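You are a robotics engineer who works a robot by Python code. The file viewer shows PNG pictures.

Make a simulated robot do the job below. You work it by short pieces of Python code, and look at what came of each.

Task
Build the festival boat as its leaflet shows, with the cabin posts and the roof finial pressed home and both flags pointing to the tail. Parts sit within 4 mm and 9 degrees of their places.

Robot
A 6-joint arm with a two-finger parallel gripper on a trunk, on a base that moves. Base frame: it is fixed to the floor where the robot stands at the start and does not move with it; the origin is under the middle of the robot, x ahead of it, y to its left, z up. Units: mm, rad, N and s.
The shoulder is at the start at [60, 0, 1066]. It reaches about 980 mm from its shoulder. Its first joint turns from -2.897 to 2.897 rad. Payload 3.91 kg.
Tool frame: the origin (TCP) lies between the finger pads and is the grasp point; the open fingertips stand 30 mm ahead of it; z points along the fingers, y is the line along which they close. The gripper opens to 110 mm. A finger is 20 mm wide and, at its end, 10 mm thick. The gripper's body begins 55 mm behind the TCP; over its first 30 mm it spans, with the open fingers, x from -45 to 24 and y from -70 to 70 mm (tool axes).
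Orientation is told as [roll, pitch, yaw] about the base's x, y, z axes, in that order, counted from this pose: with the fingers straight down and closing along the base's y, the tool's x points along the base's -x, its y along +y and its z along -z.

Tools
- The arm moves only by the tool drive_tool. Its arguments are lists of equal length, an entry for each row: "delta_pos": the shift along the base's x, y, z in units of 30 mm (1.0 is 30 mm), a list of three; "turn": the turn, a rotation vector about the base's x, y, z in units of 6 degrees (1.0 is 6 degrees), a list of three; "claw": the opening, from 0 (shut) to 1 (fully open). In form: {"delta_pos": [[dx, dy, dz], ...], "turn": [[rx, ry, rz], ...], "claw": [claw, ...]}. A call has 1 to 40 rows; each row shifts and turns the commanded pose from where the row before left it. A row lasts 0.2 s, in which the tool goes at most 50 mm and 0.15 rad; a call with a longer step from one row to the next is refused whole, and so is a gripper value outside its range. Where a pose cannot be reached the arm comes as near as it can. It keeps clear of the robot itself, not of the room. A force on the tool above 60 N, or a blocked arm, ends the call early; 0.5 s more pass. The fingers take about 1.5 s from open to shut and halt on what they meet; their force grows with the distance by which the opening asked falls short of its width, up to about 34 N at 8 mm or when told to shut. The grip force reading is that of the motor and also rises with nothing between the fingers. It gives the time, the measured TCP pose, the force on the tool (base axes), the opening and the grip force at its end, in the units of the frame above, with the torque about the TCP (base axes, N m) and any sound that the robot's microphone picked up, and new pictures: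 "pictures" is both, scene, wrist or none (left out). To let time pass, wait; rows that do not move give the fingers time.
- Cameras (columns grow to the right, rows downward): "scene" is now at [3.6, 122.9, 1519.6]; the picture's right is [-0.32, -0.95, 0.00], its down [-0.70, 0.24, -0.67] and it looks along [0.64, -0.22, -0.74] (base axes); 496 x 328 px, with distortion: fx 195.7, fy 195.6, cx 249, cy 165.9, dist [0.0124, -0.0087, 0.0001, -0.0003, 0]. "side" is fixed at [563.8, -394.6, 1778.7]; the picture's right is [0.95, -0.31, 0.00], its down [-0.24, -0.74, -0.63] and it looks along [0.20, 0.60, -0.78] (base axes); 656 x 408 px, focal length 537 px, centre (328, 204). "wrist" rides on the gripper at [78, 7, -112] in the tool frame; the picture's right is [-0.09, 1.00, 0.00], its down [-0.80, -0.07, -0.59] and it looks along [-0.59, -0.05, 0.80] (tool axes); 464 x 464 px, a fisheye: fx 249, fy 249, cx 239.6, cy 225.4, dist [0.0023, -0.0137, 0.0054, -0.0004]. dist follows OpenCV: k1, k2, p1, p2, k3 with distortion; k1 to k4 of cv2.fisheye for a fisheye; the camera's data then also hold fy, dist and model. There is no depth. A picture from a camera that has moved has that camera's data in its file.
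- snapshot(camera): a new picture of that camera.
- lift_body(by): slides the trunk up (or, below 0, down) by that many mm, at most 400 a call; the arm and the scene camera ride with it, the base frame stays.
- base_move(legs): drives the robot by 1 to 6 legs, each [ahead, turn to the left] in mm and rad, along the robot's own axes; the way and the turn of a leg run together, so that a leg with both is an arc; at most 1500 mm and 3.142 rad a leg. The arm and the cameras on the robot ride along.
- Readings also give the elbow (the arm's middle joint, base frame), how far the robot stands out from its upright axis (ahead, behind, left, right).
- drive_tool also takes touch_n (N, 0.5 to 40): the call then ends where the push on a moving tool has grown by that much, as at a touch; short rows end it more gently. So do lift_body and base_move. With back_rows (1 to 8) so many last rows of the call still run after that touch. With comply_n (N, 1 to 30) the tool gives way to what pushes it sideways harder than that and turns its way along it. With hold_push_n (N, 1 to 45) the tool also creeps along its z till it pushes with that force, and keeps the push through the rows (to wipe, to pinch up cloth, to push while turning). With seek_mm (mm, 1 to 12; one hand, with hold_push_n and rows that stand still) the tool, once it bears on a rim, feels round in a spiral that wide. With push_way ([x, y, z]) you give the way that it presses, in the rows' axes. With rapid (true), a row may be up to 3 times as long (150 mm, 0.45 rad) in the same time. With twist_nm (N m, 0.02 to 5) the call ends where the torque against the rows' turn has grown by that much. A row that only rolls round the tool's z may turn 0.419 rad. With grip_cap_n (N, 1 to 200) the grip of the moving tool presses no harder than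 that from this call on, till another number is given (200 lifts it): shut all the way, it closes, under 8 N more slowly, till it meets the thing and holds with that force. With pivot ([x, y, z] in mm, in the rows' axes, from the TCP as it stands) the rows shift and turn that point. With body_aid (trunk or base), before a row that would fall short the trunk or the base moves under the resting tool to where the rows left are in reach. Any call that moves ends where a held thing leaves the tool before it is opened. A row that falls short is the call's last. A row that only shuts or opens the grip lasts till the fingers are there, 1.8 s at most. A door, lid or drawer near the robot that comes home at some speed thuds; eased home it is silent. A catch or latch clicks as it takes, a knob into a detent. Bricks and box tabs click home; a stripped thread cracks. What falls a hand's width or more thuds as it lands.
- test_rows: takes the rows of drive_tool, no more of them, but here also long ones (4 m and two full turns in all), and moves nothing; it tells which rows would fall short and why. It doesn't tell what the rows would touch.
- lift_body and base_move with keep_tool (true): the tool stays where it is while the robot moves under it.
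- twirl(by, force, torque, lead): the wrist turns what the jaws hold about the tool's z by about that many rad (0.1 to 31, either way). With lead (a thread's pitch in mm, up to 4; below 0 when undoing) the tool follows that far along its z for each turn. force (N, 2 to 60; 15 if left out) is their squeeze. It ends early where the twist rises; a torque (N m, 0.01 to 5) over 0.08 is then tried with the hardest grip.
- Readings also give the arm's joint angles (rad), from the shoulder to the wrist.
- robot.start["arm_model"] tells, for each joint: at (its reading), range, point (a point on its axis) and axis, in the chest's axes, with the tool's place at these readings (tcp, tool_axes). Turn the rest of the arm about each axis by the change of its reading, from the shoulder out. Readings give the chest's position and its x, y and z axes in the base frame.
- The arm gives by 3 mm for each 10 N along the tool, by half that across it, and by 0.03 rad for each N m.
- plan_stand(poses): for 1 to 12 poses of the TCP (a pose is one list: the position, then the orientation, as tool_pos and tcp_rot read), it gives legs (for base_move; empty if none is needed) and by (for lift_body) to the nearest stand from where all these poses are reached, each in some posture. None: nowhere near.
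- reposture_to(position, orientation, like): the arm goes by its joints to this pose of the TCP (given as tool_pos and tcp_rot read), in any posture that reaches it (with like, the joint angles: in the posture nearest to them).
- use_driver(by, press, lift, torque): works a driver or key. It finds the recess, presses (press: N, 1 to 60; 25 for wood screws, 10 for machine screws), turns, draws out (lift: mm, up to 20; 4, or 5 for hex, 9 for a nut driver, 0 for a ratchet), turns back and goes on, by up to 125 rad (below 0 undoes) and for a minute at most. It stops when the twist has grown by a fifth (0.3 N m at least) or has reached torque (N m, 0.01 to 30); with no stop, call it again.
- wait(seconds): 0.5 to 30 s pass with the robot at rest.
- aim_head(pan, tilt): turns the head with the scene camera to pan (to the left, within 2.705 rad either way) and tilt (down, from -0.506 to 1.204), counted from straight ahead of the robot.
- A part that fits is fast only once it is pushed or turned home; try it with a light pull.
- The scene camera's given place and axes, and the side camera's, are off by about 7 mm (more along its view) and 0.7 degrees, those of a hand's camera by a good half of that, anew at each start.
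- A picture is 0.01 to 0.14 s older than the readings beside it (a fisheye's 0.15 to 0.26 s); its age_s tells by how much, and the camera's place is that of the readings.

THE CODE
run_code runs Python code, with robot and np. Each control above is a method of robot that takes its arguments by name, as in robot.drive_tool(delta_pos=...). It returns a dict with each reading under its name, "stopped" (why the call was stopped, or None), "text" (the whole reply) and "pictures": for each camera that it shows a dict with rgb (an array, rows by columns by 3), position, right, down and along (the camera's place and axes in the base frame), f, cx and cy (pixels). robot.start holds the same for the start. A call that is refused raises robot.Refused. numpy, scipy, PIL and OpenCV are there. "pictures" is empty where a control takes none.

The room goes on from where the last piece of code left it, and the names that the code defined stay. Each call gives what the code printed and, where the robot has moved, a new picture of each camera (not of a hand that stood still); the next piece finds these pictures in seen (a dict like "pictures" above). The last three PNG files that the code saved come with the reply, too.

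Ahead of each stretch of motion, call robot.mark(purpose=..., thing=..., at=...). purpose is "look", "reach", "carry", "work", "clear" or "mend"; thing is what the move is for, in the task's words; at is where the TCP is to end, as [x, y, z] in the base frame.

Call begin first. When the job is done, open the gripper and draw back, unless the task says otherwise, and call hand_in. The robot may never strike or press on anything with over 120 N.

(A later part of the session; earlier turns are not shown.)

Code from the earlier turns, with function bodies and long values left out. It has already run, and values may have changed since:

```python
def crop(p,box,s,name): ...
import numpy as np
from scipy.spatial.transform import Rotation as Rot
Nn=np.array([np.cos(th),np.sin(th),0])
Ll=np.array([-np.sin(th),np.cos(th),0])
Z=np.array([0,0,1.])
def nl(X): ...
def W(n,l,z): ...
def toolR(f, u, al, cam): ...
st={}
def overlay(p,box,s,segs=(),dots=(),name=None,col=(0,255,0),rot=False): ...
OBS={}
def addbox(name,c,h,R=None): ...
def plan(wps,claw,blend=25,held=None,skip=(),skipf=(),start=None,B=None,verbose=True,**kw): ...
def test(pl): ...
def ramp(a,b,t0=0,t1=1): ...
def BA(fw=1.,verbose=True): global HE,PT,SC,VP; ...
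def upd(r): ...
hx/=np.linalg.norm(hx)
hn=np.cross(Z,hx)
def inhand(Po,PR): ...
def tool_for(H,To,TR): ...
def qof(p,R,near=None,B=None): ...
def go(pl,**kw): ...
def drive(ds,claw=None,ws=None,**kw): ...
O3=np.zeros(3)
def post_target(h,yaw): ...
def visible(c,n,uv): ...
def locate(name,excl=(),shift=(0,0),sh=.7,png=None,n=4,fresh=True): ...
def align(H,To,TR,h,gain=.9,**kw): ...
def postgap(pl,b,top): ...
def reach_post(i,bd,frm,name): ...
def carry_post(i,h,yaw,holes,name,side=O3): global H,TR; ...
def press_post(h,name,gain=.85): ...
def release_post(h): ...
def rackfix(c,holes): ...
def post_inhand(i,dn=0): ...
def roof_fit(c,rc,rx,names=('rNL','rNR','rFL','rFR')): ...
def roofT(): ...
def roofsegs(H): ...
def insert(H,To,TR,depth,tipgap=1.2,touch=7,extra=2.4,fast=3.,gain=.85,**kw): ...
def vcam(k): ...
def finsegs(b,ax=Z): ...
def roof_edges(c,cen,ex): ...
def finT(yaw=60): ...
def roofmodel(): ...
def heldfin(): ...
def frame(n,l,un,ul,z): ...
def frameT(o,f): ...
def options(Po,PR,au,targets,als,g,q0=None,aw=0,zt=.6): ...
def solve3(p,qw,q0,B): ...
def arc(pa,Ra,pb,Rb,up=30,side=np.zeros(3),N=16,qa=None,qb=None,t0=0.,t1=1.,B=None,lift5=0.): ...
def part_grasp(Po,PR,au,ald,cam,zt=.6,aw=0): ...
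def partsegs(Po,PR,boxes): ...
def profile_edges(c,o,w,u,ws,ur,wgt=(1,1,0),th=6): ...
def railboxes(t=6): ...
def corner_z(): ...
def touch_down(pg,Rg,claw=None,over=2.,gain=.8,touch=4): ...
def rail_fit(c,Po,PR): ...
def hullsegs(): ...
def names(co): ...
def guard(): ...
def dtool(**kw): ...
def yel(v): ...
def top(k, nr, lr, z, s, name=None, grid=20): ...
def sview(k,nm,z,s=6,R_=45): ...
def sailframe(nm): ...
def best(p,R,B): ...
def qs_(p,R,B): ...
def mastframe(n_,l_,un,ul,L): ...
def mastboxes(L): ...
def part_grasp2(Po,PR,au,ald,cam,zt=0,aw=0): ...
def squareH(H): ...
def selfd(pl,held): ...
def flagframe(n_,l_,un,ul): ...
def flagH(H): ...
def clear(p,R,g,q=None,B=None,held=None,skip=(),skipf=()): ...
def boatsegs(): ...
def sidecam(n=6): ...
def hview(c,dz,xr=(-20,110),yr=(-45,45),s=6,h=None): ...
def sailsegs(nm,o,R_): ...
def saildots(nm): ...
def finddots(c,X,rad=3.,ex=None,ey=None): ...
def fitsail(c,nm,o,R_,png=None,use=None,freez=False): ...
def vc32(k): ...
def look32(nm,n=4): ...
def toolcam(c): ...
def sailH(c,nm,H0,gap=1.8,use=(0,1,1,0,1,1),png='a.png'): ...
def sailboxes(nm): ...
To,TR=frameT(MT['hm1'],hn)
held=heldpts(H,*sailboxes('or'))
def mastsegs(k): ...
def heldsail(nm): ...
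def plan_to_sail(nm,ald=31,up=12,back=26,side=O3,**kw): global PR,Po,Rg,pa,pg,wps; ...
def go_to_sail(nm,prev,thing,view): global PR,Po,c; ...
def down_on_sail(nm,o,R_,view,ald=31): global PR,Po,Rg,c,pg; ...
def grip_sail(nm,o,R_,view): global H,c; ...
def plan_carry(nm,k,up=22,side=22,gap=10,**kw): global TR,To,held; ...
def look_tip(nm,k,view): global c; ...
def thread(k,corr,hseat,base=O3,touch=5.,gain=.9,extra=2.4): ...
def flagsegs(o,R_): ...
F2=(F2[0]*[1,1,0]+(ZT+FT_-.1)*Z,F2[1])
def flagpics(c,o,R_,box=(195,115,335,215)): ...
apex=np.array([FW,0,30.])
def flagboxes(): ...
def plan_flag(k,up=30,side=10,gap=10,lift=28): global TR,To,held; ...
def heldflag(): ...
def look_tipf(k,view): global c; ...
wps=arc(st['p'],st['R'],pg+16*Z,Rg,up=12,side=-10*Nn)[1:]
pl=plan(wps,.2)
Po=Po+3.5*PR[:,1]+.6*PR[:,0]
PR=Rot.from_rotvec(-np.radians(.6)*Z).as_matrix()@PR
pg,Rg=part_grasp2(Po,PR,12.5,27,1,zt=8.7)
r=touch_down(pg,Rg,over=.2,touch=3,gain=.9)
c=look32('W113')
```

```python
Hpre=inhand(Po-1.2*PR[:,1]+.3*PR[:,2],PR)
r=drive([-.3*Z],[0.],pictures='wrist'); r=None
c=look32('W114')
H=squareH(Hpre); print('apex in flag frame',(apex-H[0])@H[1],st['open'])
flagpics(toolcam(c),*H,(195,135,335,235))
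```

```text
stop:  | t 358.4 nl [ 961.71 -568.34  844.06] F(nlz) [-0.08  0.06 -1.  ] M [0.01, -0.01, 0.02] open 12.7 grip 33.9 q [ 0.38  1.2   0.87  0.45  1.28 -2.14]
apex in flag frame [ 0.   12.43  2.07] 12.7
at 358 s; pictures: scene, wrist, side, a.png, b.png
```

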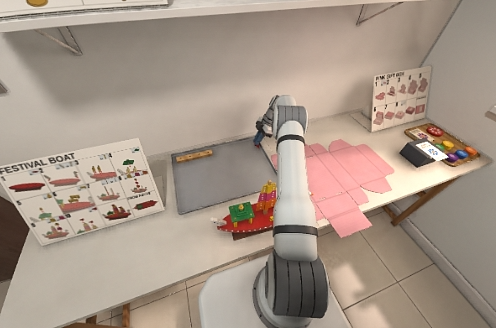

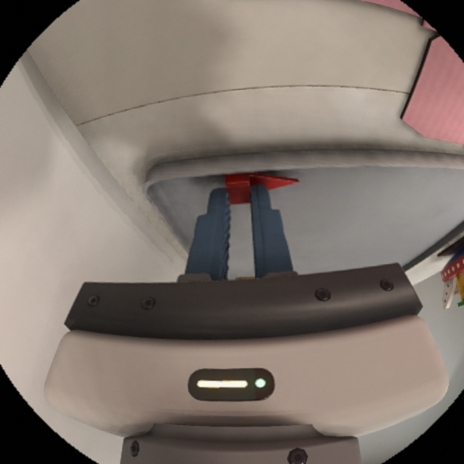

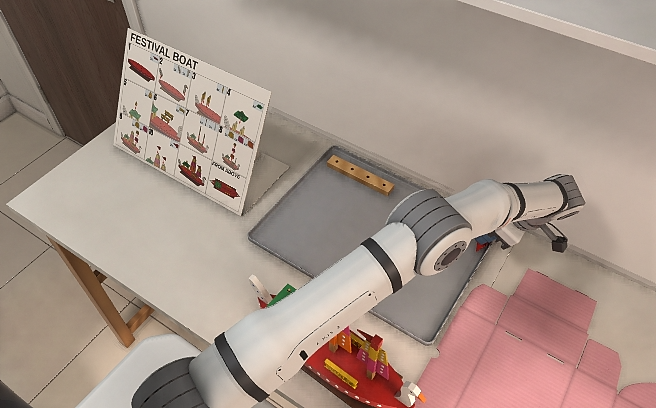

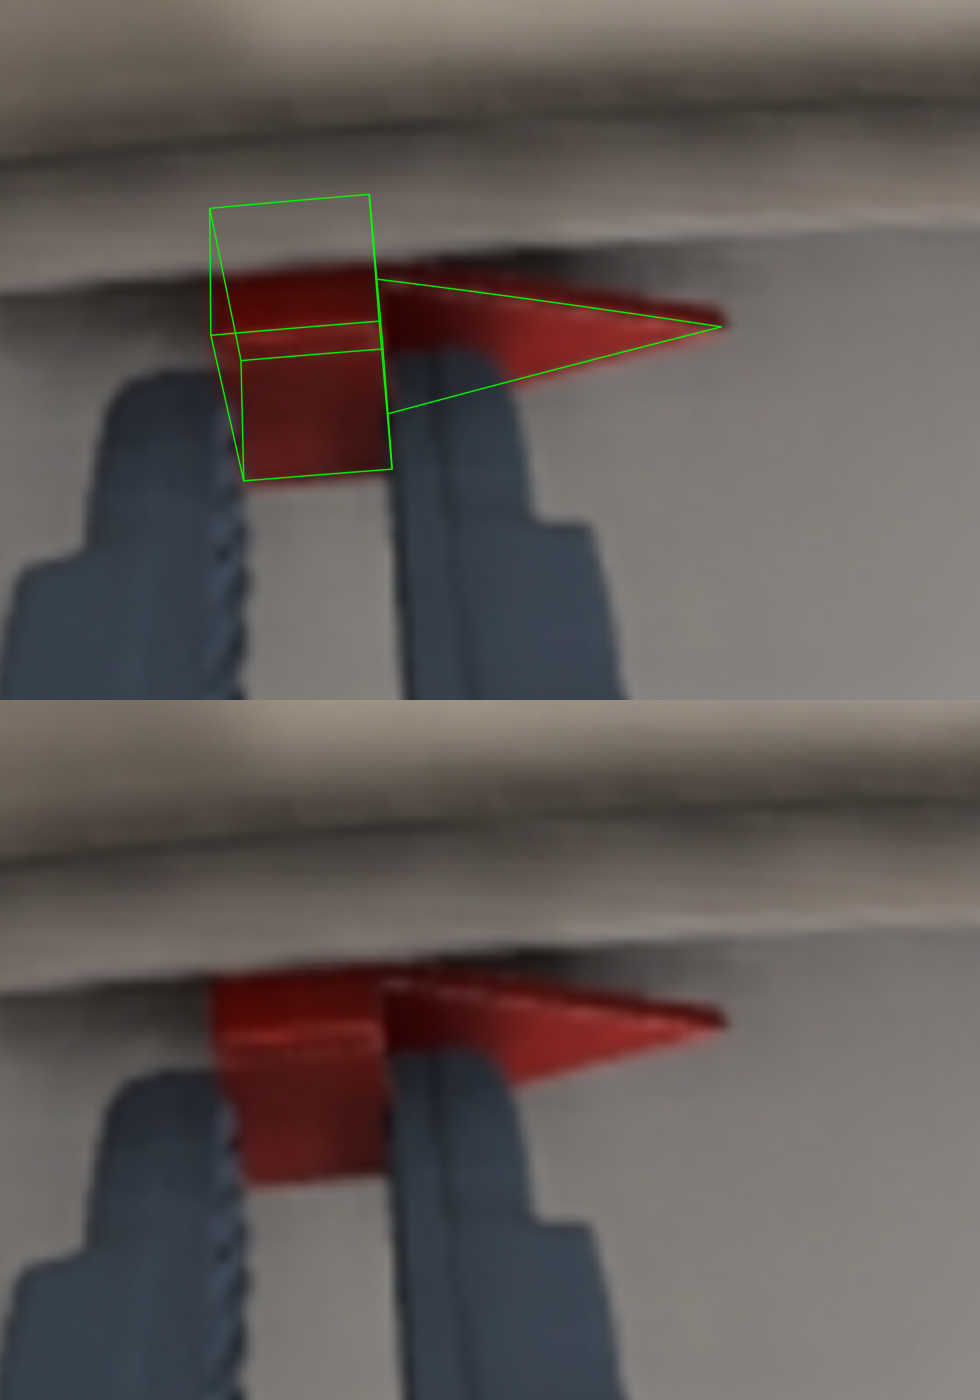

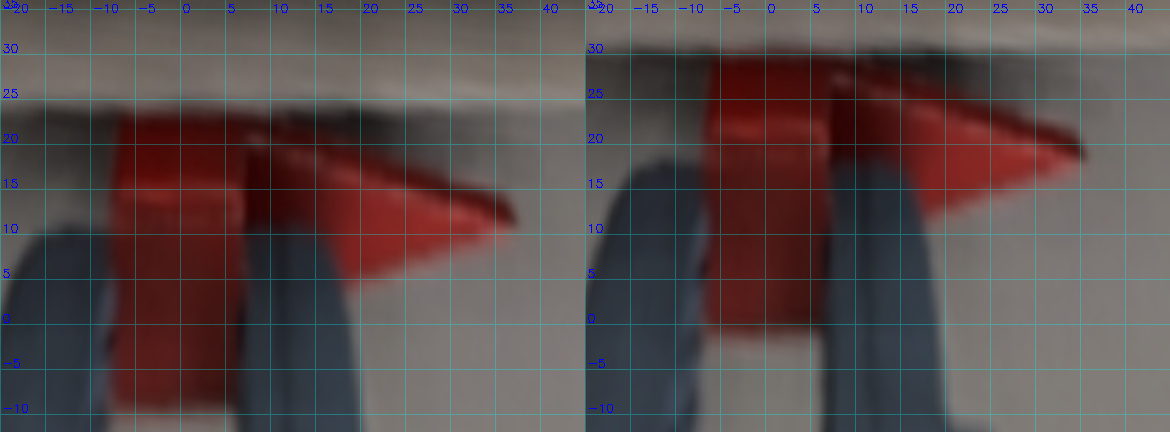

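```python
H=(H[0]-.4*H[1][:,1]+.3*H[1][:,2],H[1]); OBS.pop('flag2',None)
pl=plan_flag('hm1',up=24,side=O3,lift=32); print(pl['qs'][::3]); test(pl)
assert pl['clear'][0][0]>1.5 and pl['margin']>.03
robot.mark(purpose='carry',thing='flag 2',at=tool_for(H,PT['hm1']+185*Z,TR)[0].tolist())
r=go(pl); look_tipf('hm1','W115')
```

```text
rows 22 joint margin 0.12 min|q5| 1.29 q end [ 0.13  0.42  1.96 -0.08  1.86 -0.07] clear [(-0.2, ('held', 'rimR'), 1), (8.5, ('fing', 'mast1'), 22), (8.5, ('held', 'table'), 1), (10.0, ('held', 'mast1'), 22)]
[(-0.2, ('held', 'rimR'), 1), (8.5, ('fing', 'mast1'), 22), (8.5, ('held', 'table'), 1), (10.0, ('held', 'mast1'), 22), (11.8, ('fing', 'rimR'), 1), (17.6, ('fing', 'table'), 1), (22.4, ('body', 'wall'), 2), (24.6, ('fing', 's_y1'), 22)] 200.0
pennant . tail dir 0.9999999999999997
[[ 0.38  1.2   0.87  0.45  1.29 -2.14]
 [ 0.37  1.1   0.95  0.42  1.35 -2.01]
 [ 0.35  0.94  1.16  0.32  1.45 -1.65]
 [ 0.32  0.79  1.34  0.23  1.55 -1.29]
 [ 0.29  0.67  1.5   0.14  1.65 -0.94]
 [ 0.24  0.57  1.65  0.05  1.75 -0.59]
 [ 0.17  0.49  1.8  -0.04  1.84 -0.25]
 [ 0.13  0.43  1.93 -0.08  1.87 -0.07]]
every row is in reach
Traceback (most recent call last):
  File "code180", line 4, in <module>
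    assert pl['clear'][0][0]>1.5 and pl['margin']>.03
           ^^^^^^^^^^^^^^^^^^^^^^^^^^^^^^^^^^^^^^^^^^
AssertionError
at 358 s; pictures: scene, wrist, side
```

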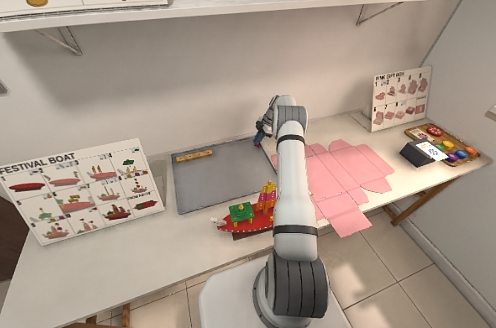

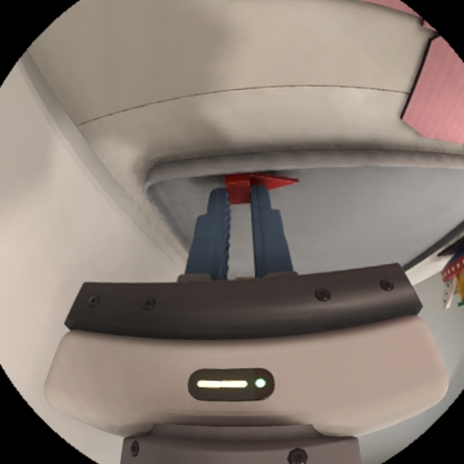

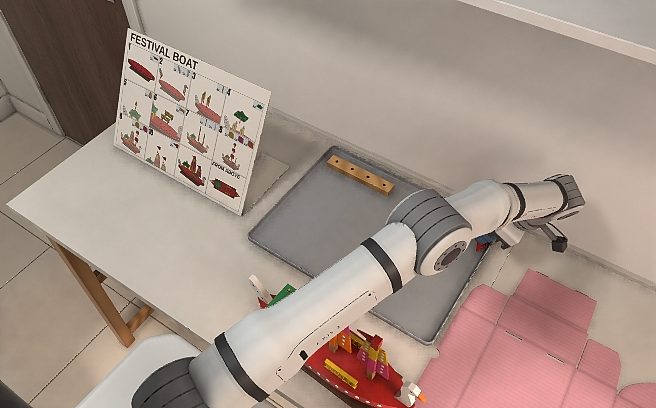

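```python
pq,Rq=tool_for(H,To+10*Z,TR); pa=st['p']+30*Z+16*Ll
wps=arc(pa,st['R'],pq+4*Z+18*hn,Rq,up=24)+[(pq,Rq)]
pl=plan(wps,0.,held=held,blend=14); print(pl['clear'][:8])
assert pl['clear'][0][0]>1.5 and pl['margin']>.03
robot.mark(purpose='carry',thing='flag 2',at=tool_for(H,PT['hm1']+185*Z,TR)[0].tolist())
r=go(pl); look_tipf('hm1','W115')
```

```text
rows 22 joint margin 0.12 min|q5| 1.29 q end [ 0.13  0.42  1.96 -0.08  1.86 -0.07] clear [(3.8, ('held', 'rimR'), 1), (7.5, ('held', 'table'), 1), (8.5, ('fing', 'mast1'), 22), (10.0, ('held', 'mast1'), 22)]
[(3.8, ('held', 'rimR'), 1), (7.5, ('held', 'table'), 1), (8.5, ('fing', 'mast1'), 22), (10.0, ('held', 'mast1'), 22), (14.9, ('fing', 'rimR'), 1), (16.6, ('fing', 'table'), 1), (22.0, ('body', 'wall'), 2), (24.6, ('fing', 's_y1'), 22)]
stop:  | t 363.1 nl [ 582.55 -437.51 1079.9 ] F(nlz) [-1.08  0.09  0.  ] M [0.0, 0.02, 0.01] open 12.7 grip 33.8 q [ 0.13  0.42  1.96 -0.08  1.85 -0.07]
   off target nlz [-0.5   1.46  0.65] deg 0.31
tip - target (along, across, up): -0.81 -0.78 10.99  tilt deg about (along, across, up): 0.27 0.06 0.15
at 363 s; pictures: scene, wrist, side, a.png, b.png
```

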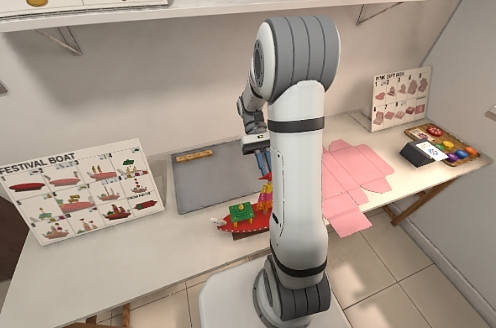

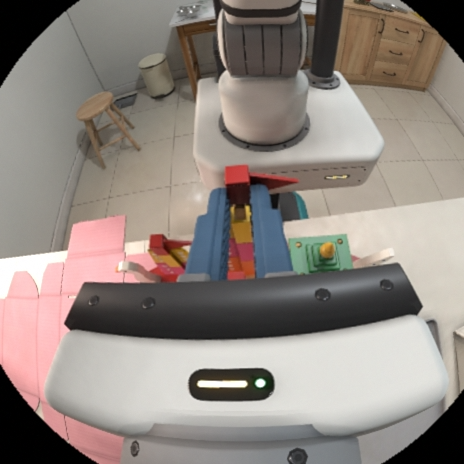

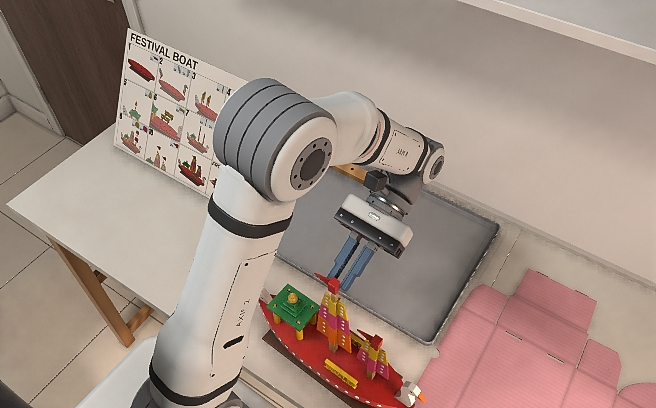

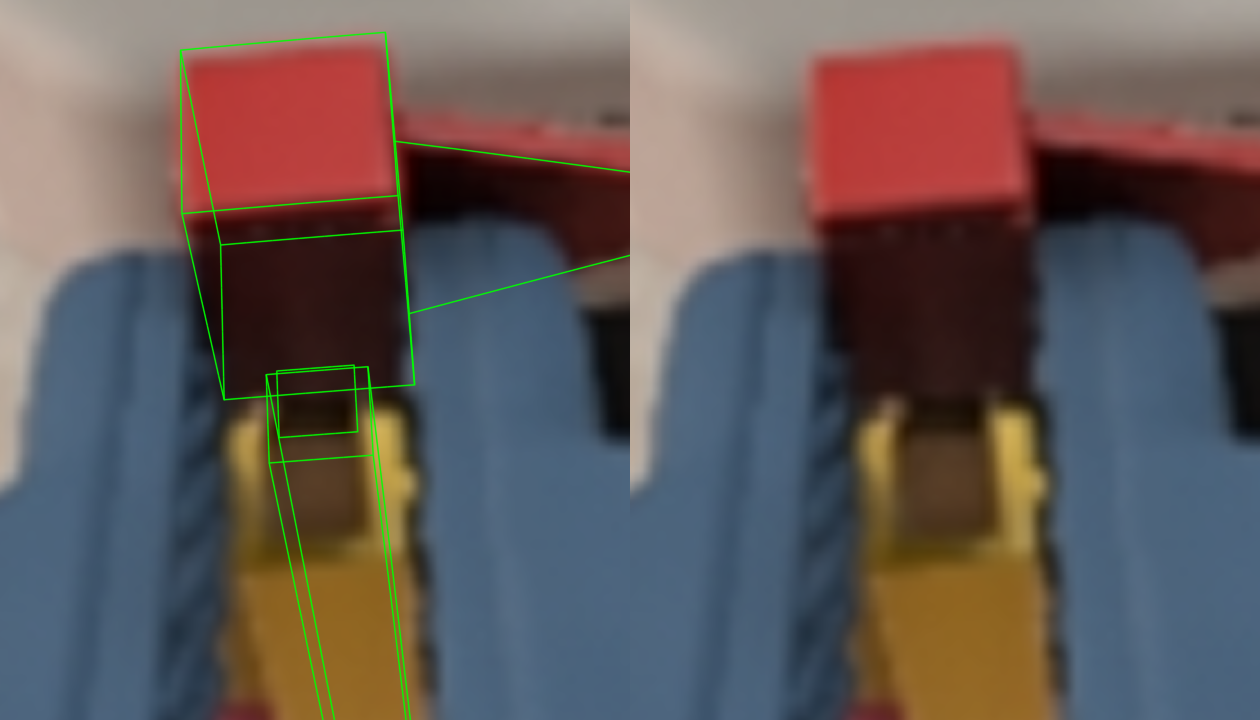

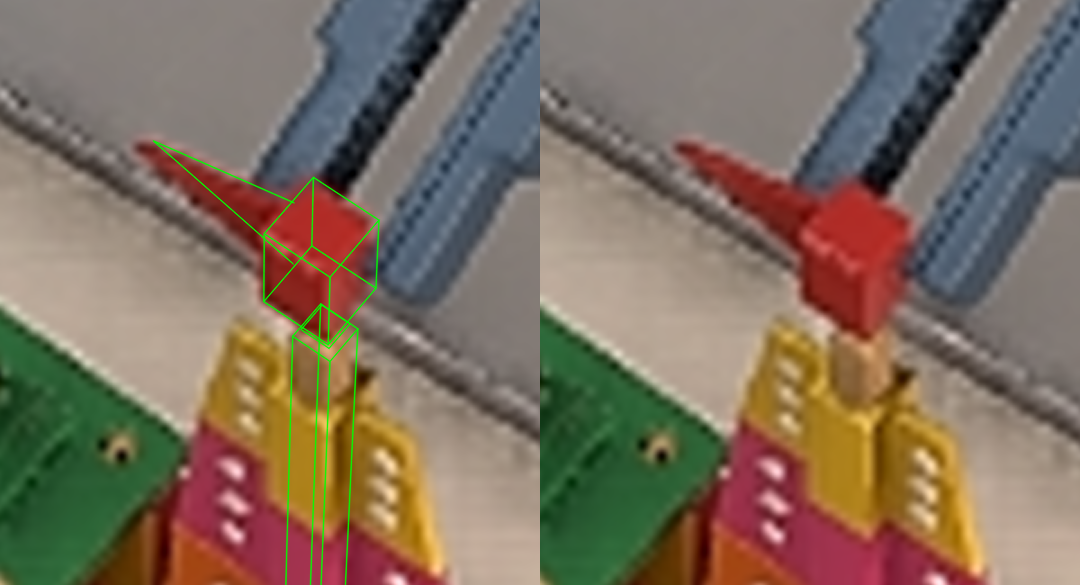

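```python
r=thread('hm1',.75*hx-.25*hn,185,gain=1.)
c=look32('W116'); overlay(c,(170,130,330,270),6,heldflag()+mastsegs('hm1'),name='a.png')
sd=sidecam(8); crop(sd,(290,260,410,390),7,'b.png')
```

```text
tip - target (along, across, up): -0.81 -0.78 10.99  tilt deg about (along, across, up): 0.27 0.06 0.15
stop: stopped in row 15: the force on the tool changed by as much  | t 366.6 nl [ 582.77 -439.77 1052.35] F(nlz) [0.19 0.24 1.7 ] M [-0.11, 0.06, -0.01] open 12.7 grip 34.3 q [ 0.13  0.47  1.97 -0.09  1.8  -0.06]
tip - target (along, across, up): 0.94 -0.31 -16.75  tilt deg about (along, across, up): -0.24 -0.01 0.21
rows 15 above seat 0.25
at 367 s; pictures: scene, wrist, side, a.png, b.png
```

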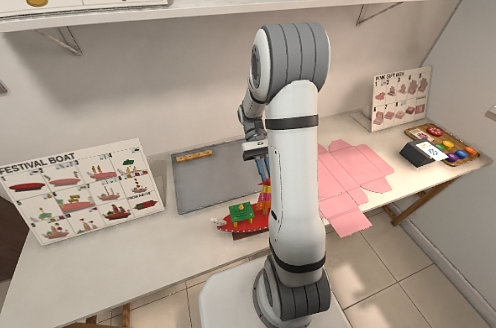

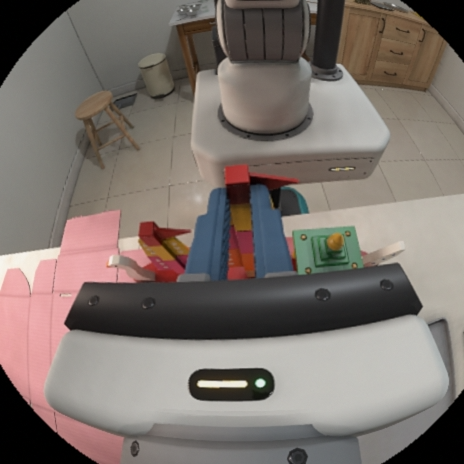

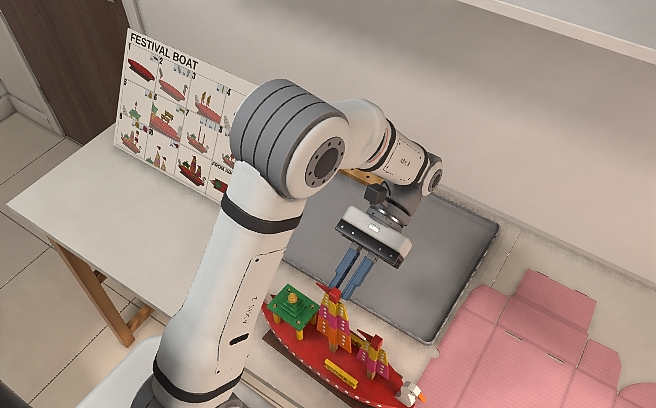

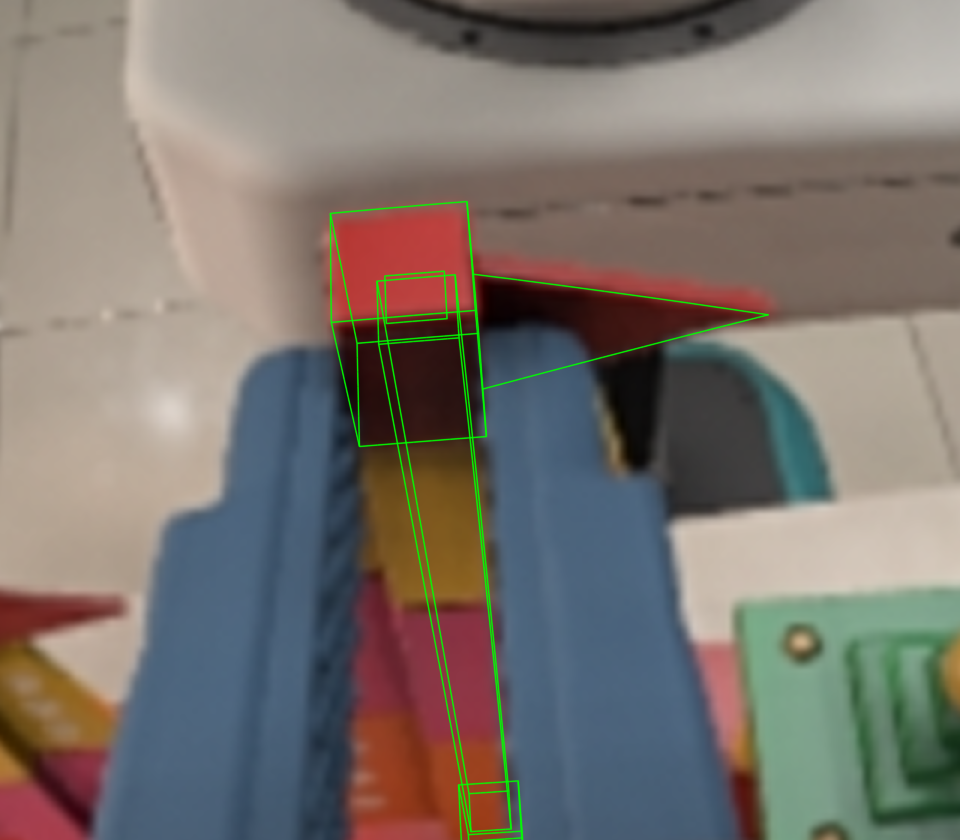

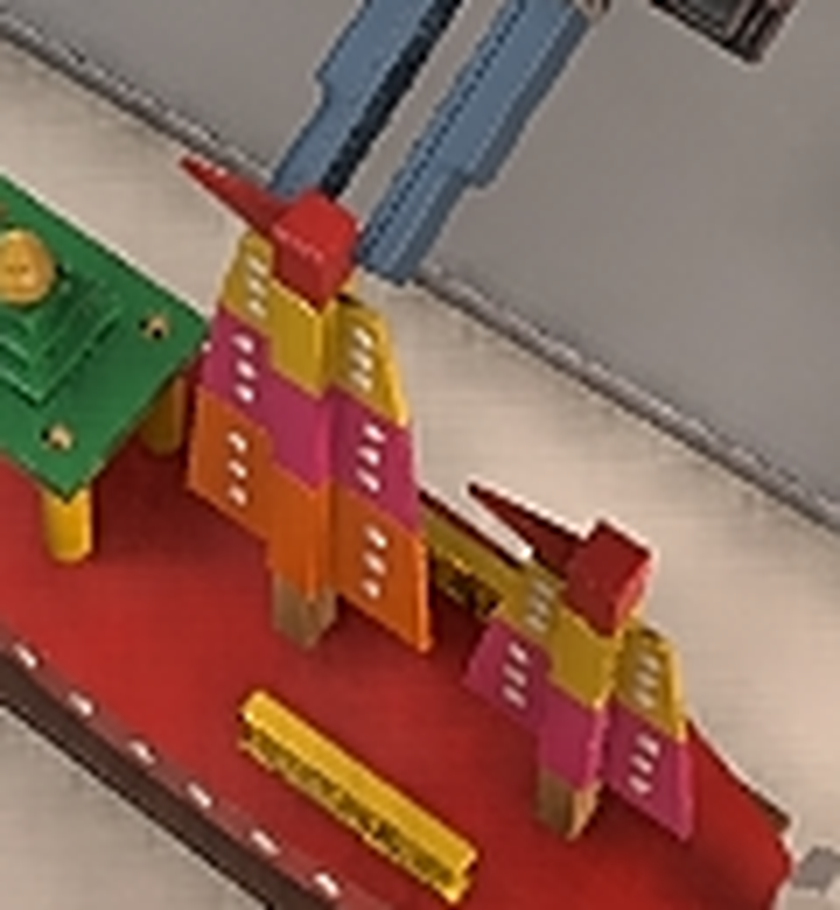

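```python
addbox('f_2',PT['hm1']+196*Z-15*hx,(22,2,11.5),np.c_[hx,hn,Z])
ps,Rs_=st['p'].copy(),st['R'].copy(); pa=ps-20*Rs_[:,2]+14*hn; pb=ps+140*hn-10*Z
Rb_=toolR(hn,Z,np.radians(31),1)
pl=plan([(pa,Rs_),(pb,Rb_)],ramp(.2,1.,.35,.9),start=(ps,Rs_,st['q'],.2)); print(pl['clear'][:6]); test(pl)
assert pl['margin']>.04
robot.mark(purpose='clear',thing='flag 2',at=pb.tolist())
drive([O3],[0.2])
pl=plan([(pa,Rs_),(pb,Rb_)],ramp(.2,1.,.35,.9)); r=go(pl)
c=look32('W117',8); crop(c,(90,90,390,290),4,'a.png')
sd=sidecam(12); crop(sd,(240,255,440,408),6,'b.png'); crop(sd,(112,25,280,220),6,'c.png')
```

```text
rows 7 joint margin 0.05 min|q5| 1.80 q end [ 0.11  0.73  1.48 -0.07  1.96 -0.06] clear [(7.4, ('fing', 'mast1'), 1), (8.3, ('fing', 'f_2'), 1), (13.9, ('fing', 's_y1'), 1), (41.7, ('fing', 's_p1'), 1)]
[(7.4, ('fing', 'mast1'), 1), (8.3, ('fing', 'f_2'), 1), (13.9, ('fing', 's_y1'), 1), (41.7, ('fing', 's_p1'), 1), (56.5, ('fing', 'f_1'), 2), (92.0, ('wrist', 'wall'), 7)]
every row is in reach
stop:  | t 367.1 nl [ 583.29 -439.35 1051.91] F(nlz) [ 0.44 -0.09  0.3 ] M [0.02, -0.04, 0.0] open 21.8 grip 0.0 q [ 0.13  0.47  1.97 -0.09  1.79 -0.06]
    mean force: [0.21, 0.0, 0.79]
rows 7 joint margin 0.05 min|q5| 1.79 q end [ 0.11  0.73  1.48 -0.07  1.96 -0.06] clear [(8.0, ('fing', 'mast1'), 1), (8.8, ('fing', 'f_2'), 1), (14.2, ('fing', 's_y1'), 1), (41.5, ('fing', 's_p1'), 1)]
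stop:  | t 369.0 nl [ 722.19 -448.61 1042.59] F(nlz) [-0.6   0.21  0.4 ] M [-0.02, 0.0, -0.01] open 110.2 grip 0.1 q [ 0.11  0.73  1.48 -0.06  1.97 -0.06]
   off target nlz [-0.35 -0.81  0.24] deg 0.39
at 369 s; pictures: scene, wrist, side, a.png, b.png, c.png
```

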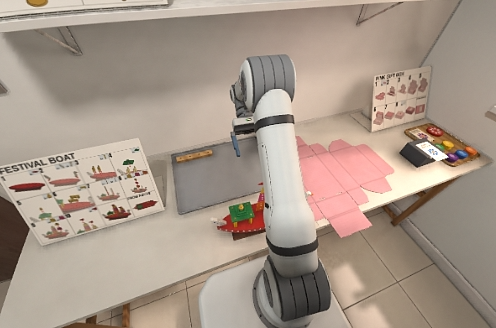

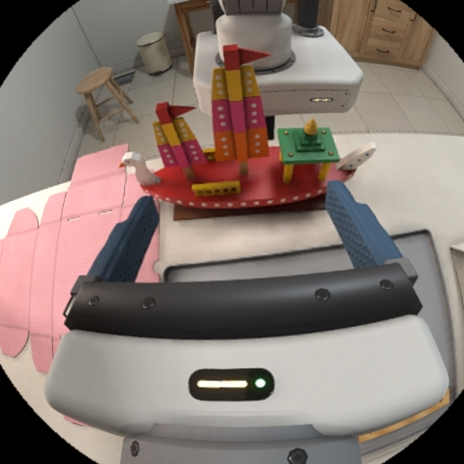

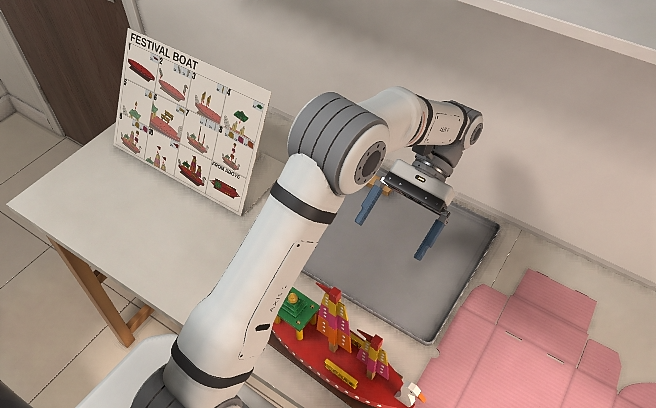

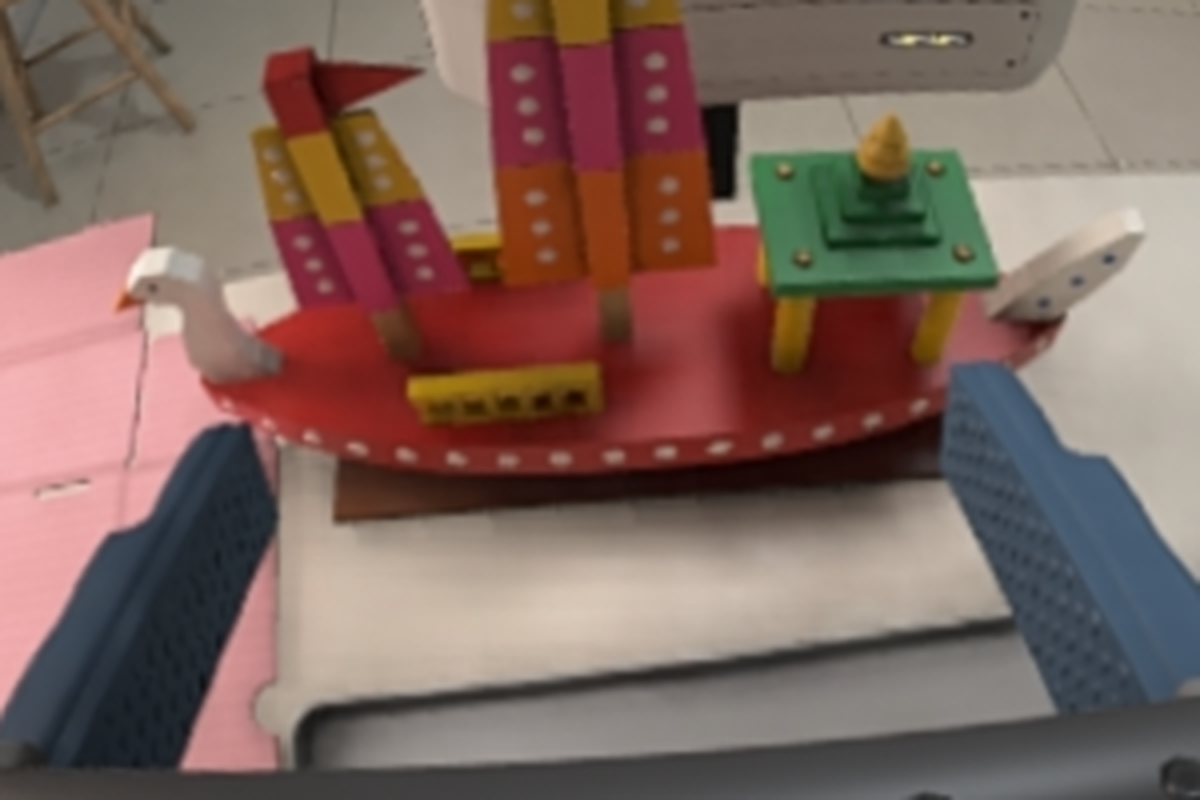

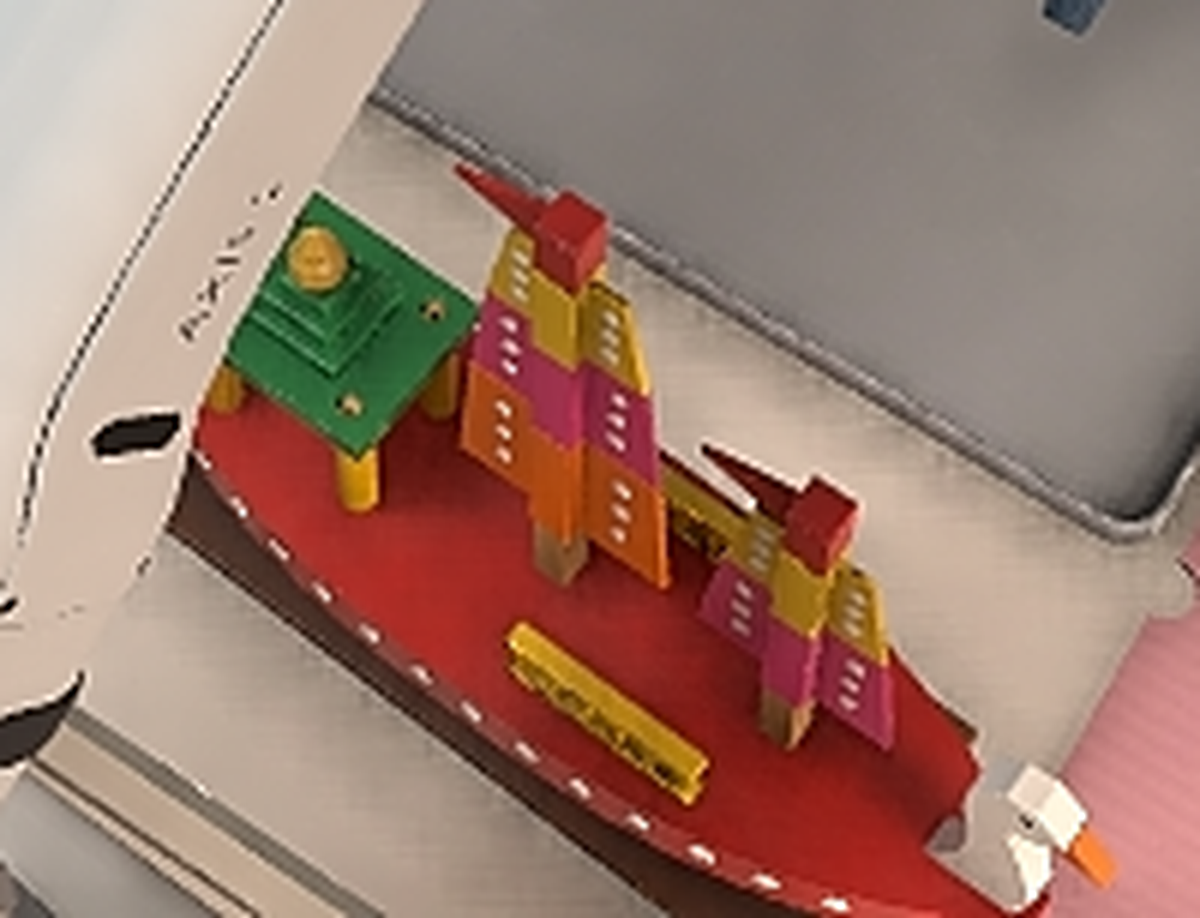

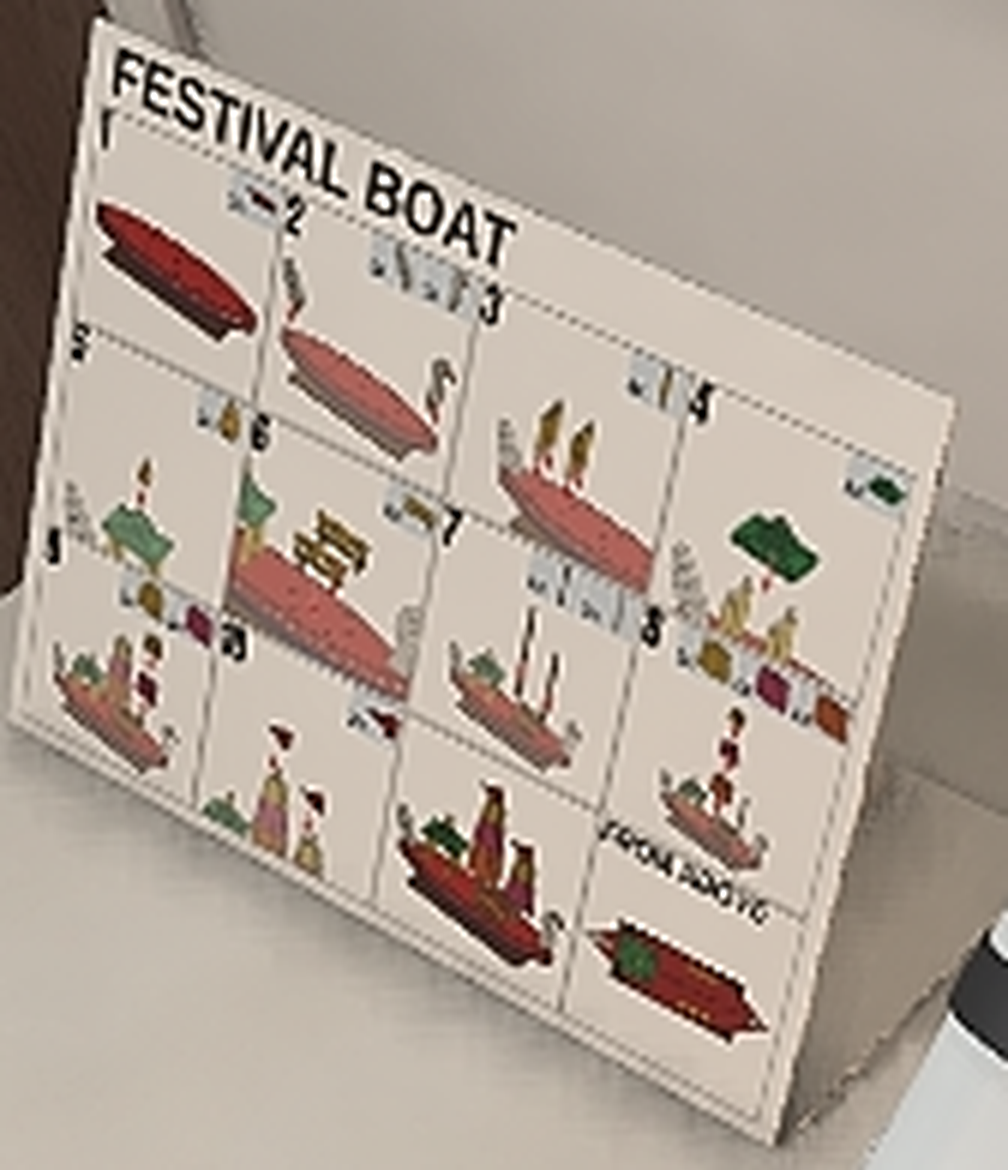

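```python
segs=boatsegs()
for k,items in(('hm1',(('or',35),('p1',95),('y1',145),('f',185))),('hm2',(('p2',35),('y2',85),('f',125)))):
    for nm,h in items:
        o_,R_=frameT(PT[k]+h*Z+.6*hx,hn); segs+=flagsegs(o_,R_) if nm=='f' else sailsegs(nm,o_,R_)
overlay(c,(110,35,340,215),5,segs,name='a.png'); overlay(sd,(300,270,420,400),8,segs,name='b.png')
for k,nm,h in(('hm1','or',35),('hm1','p1',95),('hm1','y1',145),('hm2','p2',35),('hm2','y2',85)):
    fitsail(c,nm,*frameT(PT[k]+h*Z+.6*hx,hn))
```

```text
or dw -1.47 du 1.11 rot 0.09 deg df 0.00 n [1 1 1 1 1 1] res [0.08 0.19 0.2  0.13 0.22 0.15]
p1 dw -1.39 du 0.53 rot -0.10 deg df 0.00 n [1 1 1 1 1 1] res [0.08 0.2  0.13 0.03 0.25 0.2 ]
y1 dw -1.48 du 0.52 rot -0.11 deg df 0.00 n [1 1 1 1 1 1] res [0.19 0.21 0.14 0.22 0.1  0.22]
p2 dw -1.39 du 1.37 rot -0.03 deg df 0.00 n [1 1 1 1 1 1] res [0.09 0.13 0.19 0.05 0.12 0.16]
y2 dw -2.84 du 1.47 rot -3.63 deg df 0.00 n [1 1 1 1 1 1] res [2.01 0.8  0.96 3.31 1.92 0.53]
at 369 s; pictures: a.png, b.png
```

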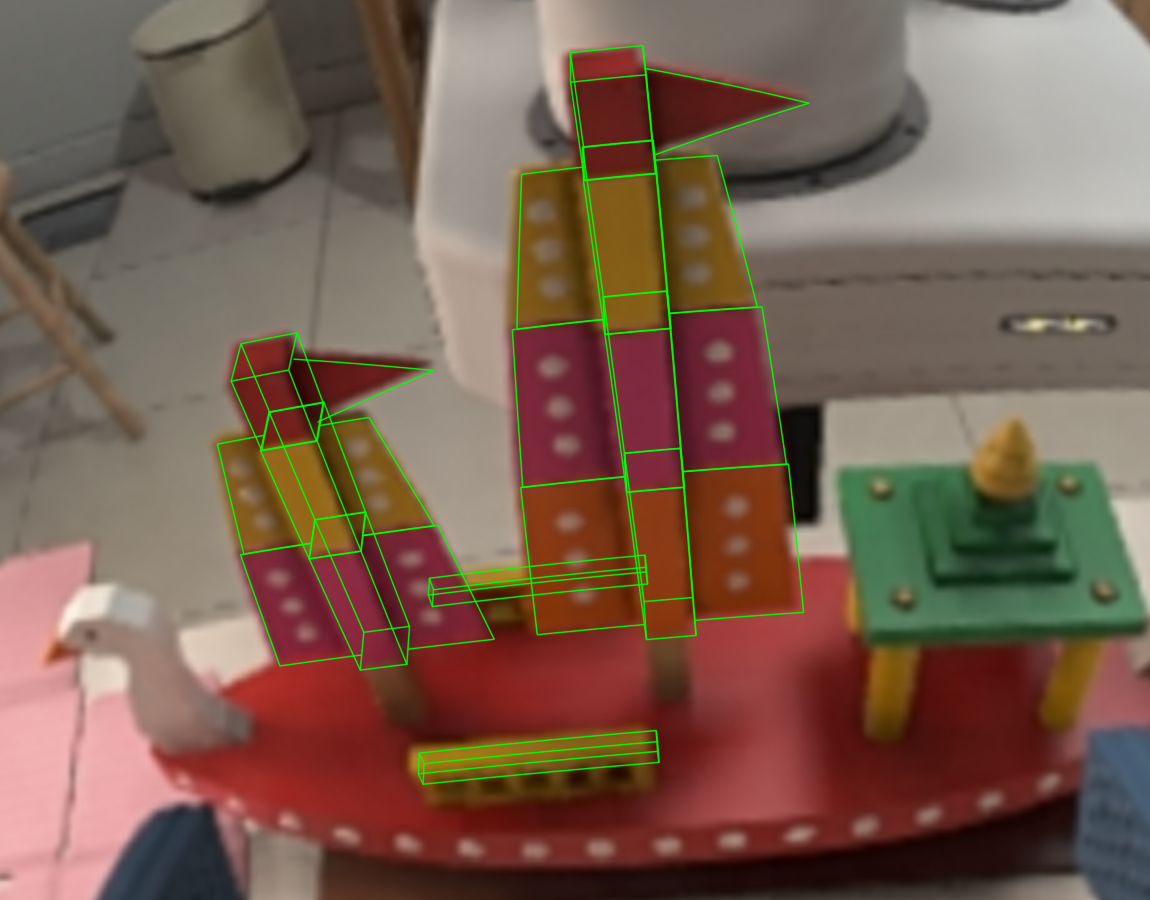

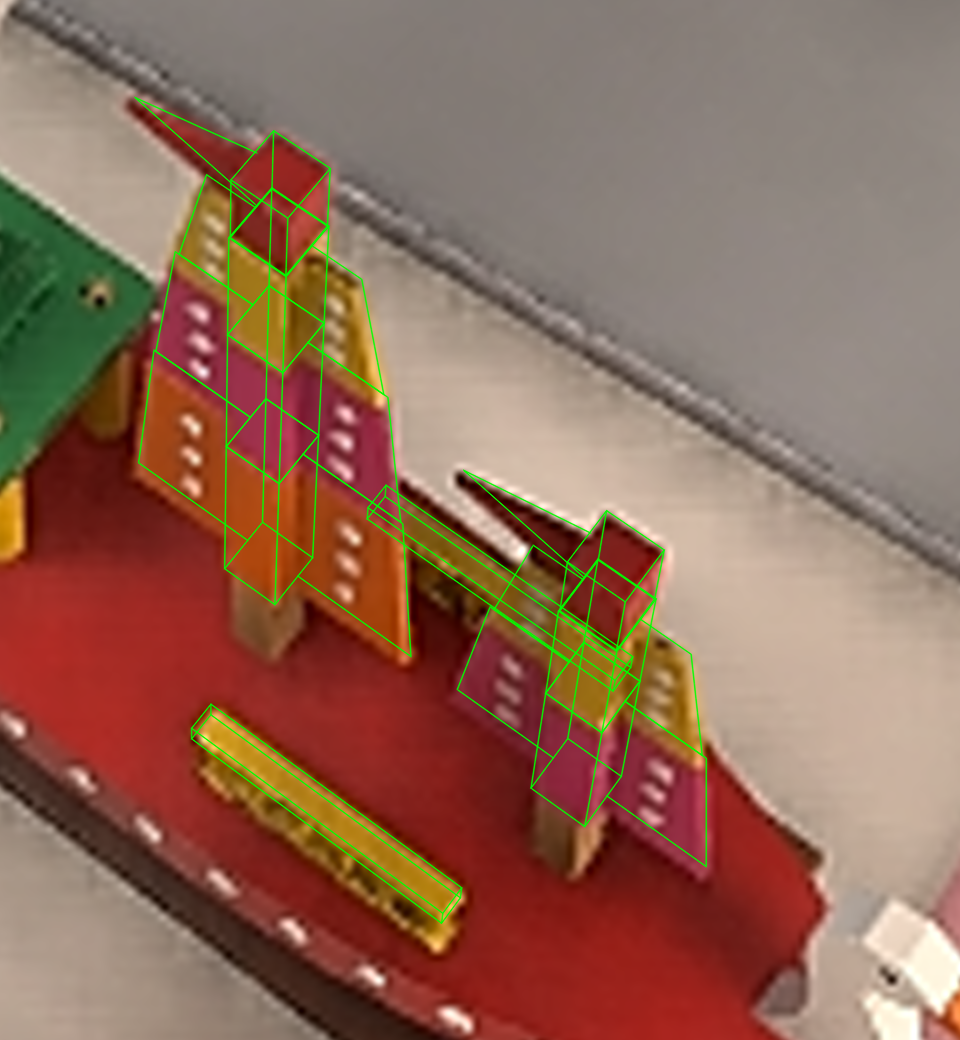

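Request:
hand_in()

```text
Handed in.
```

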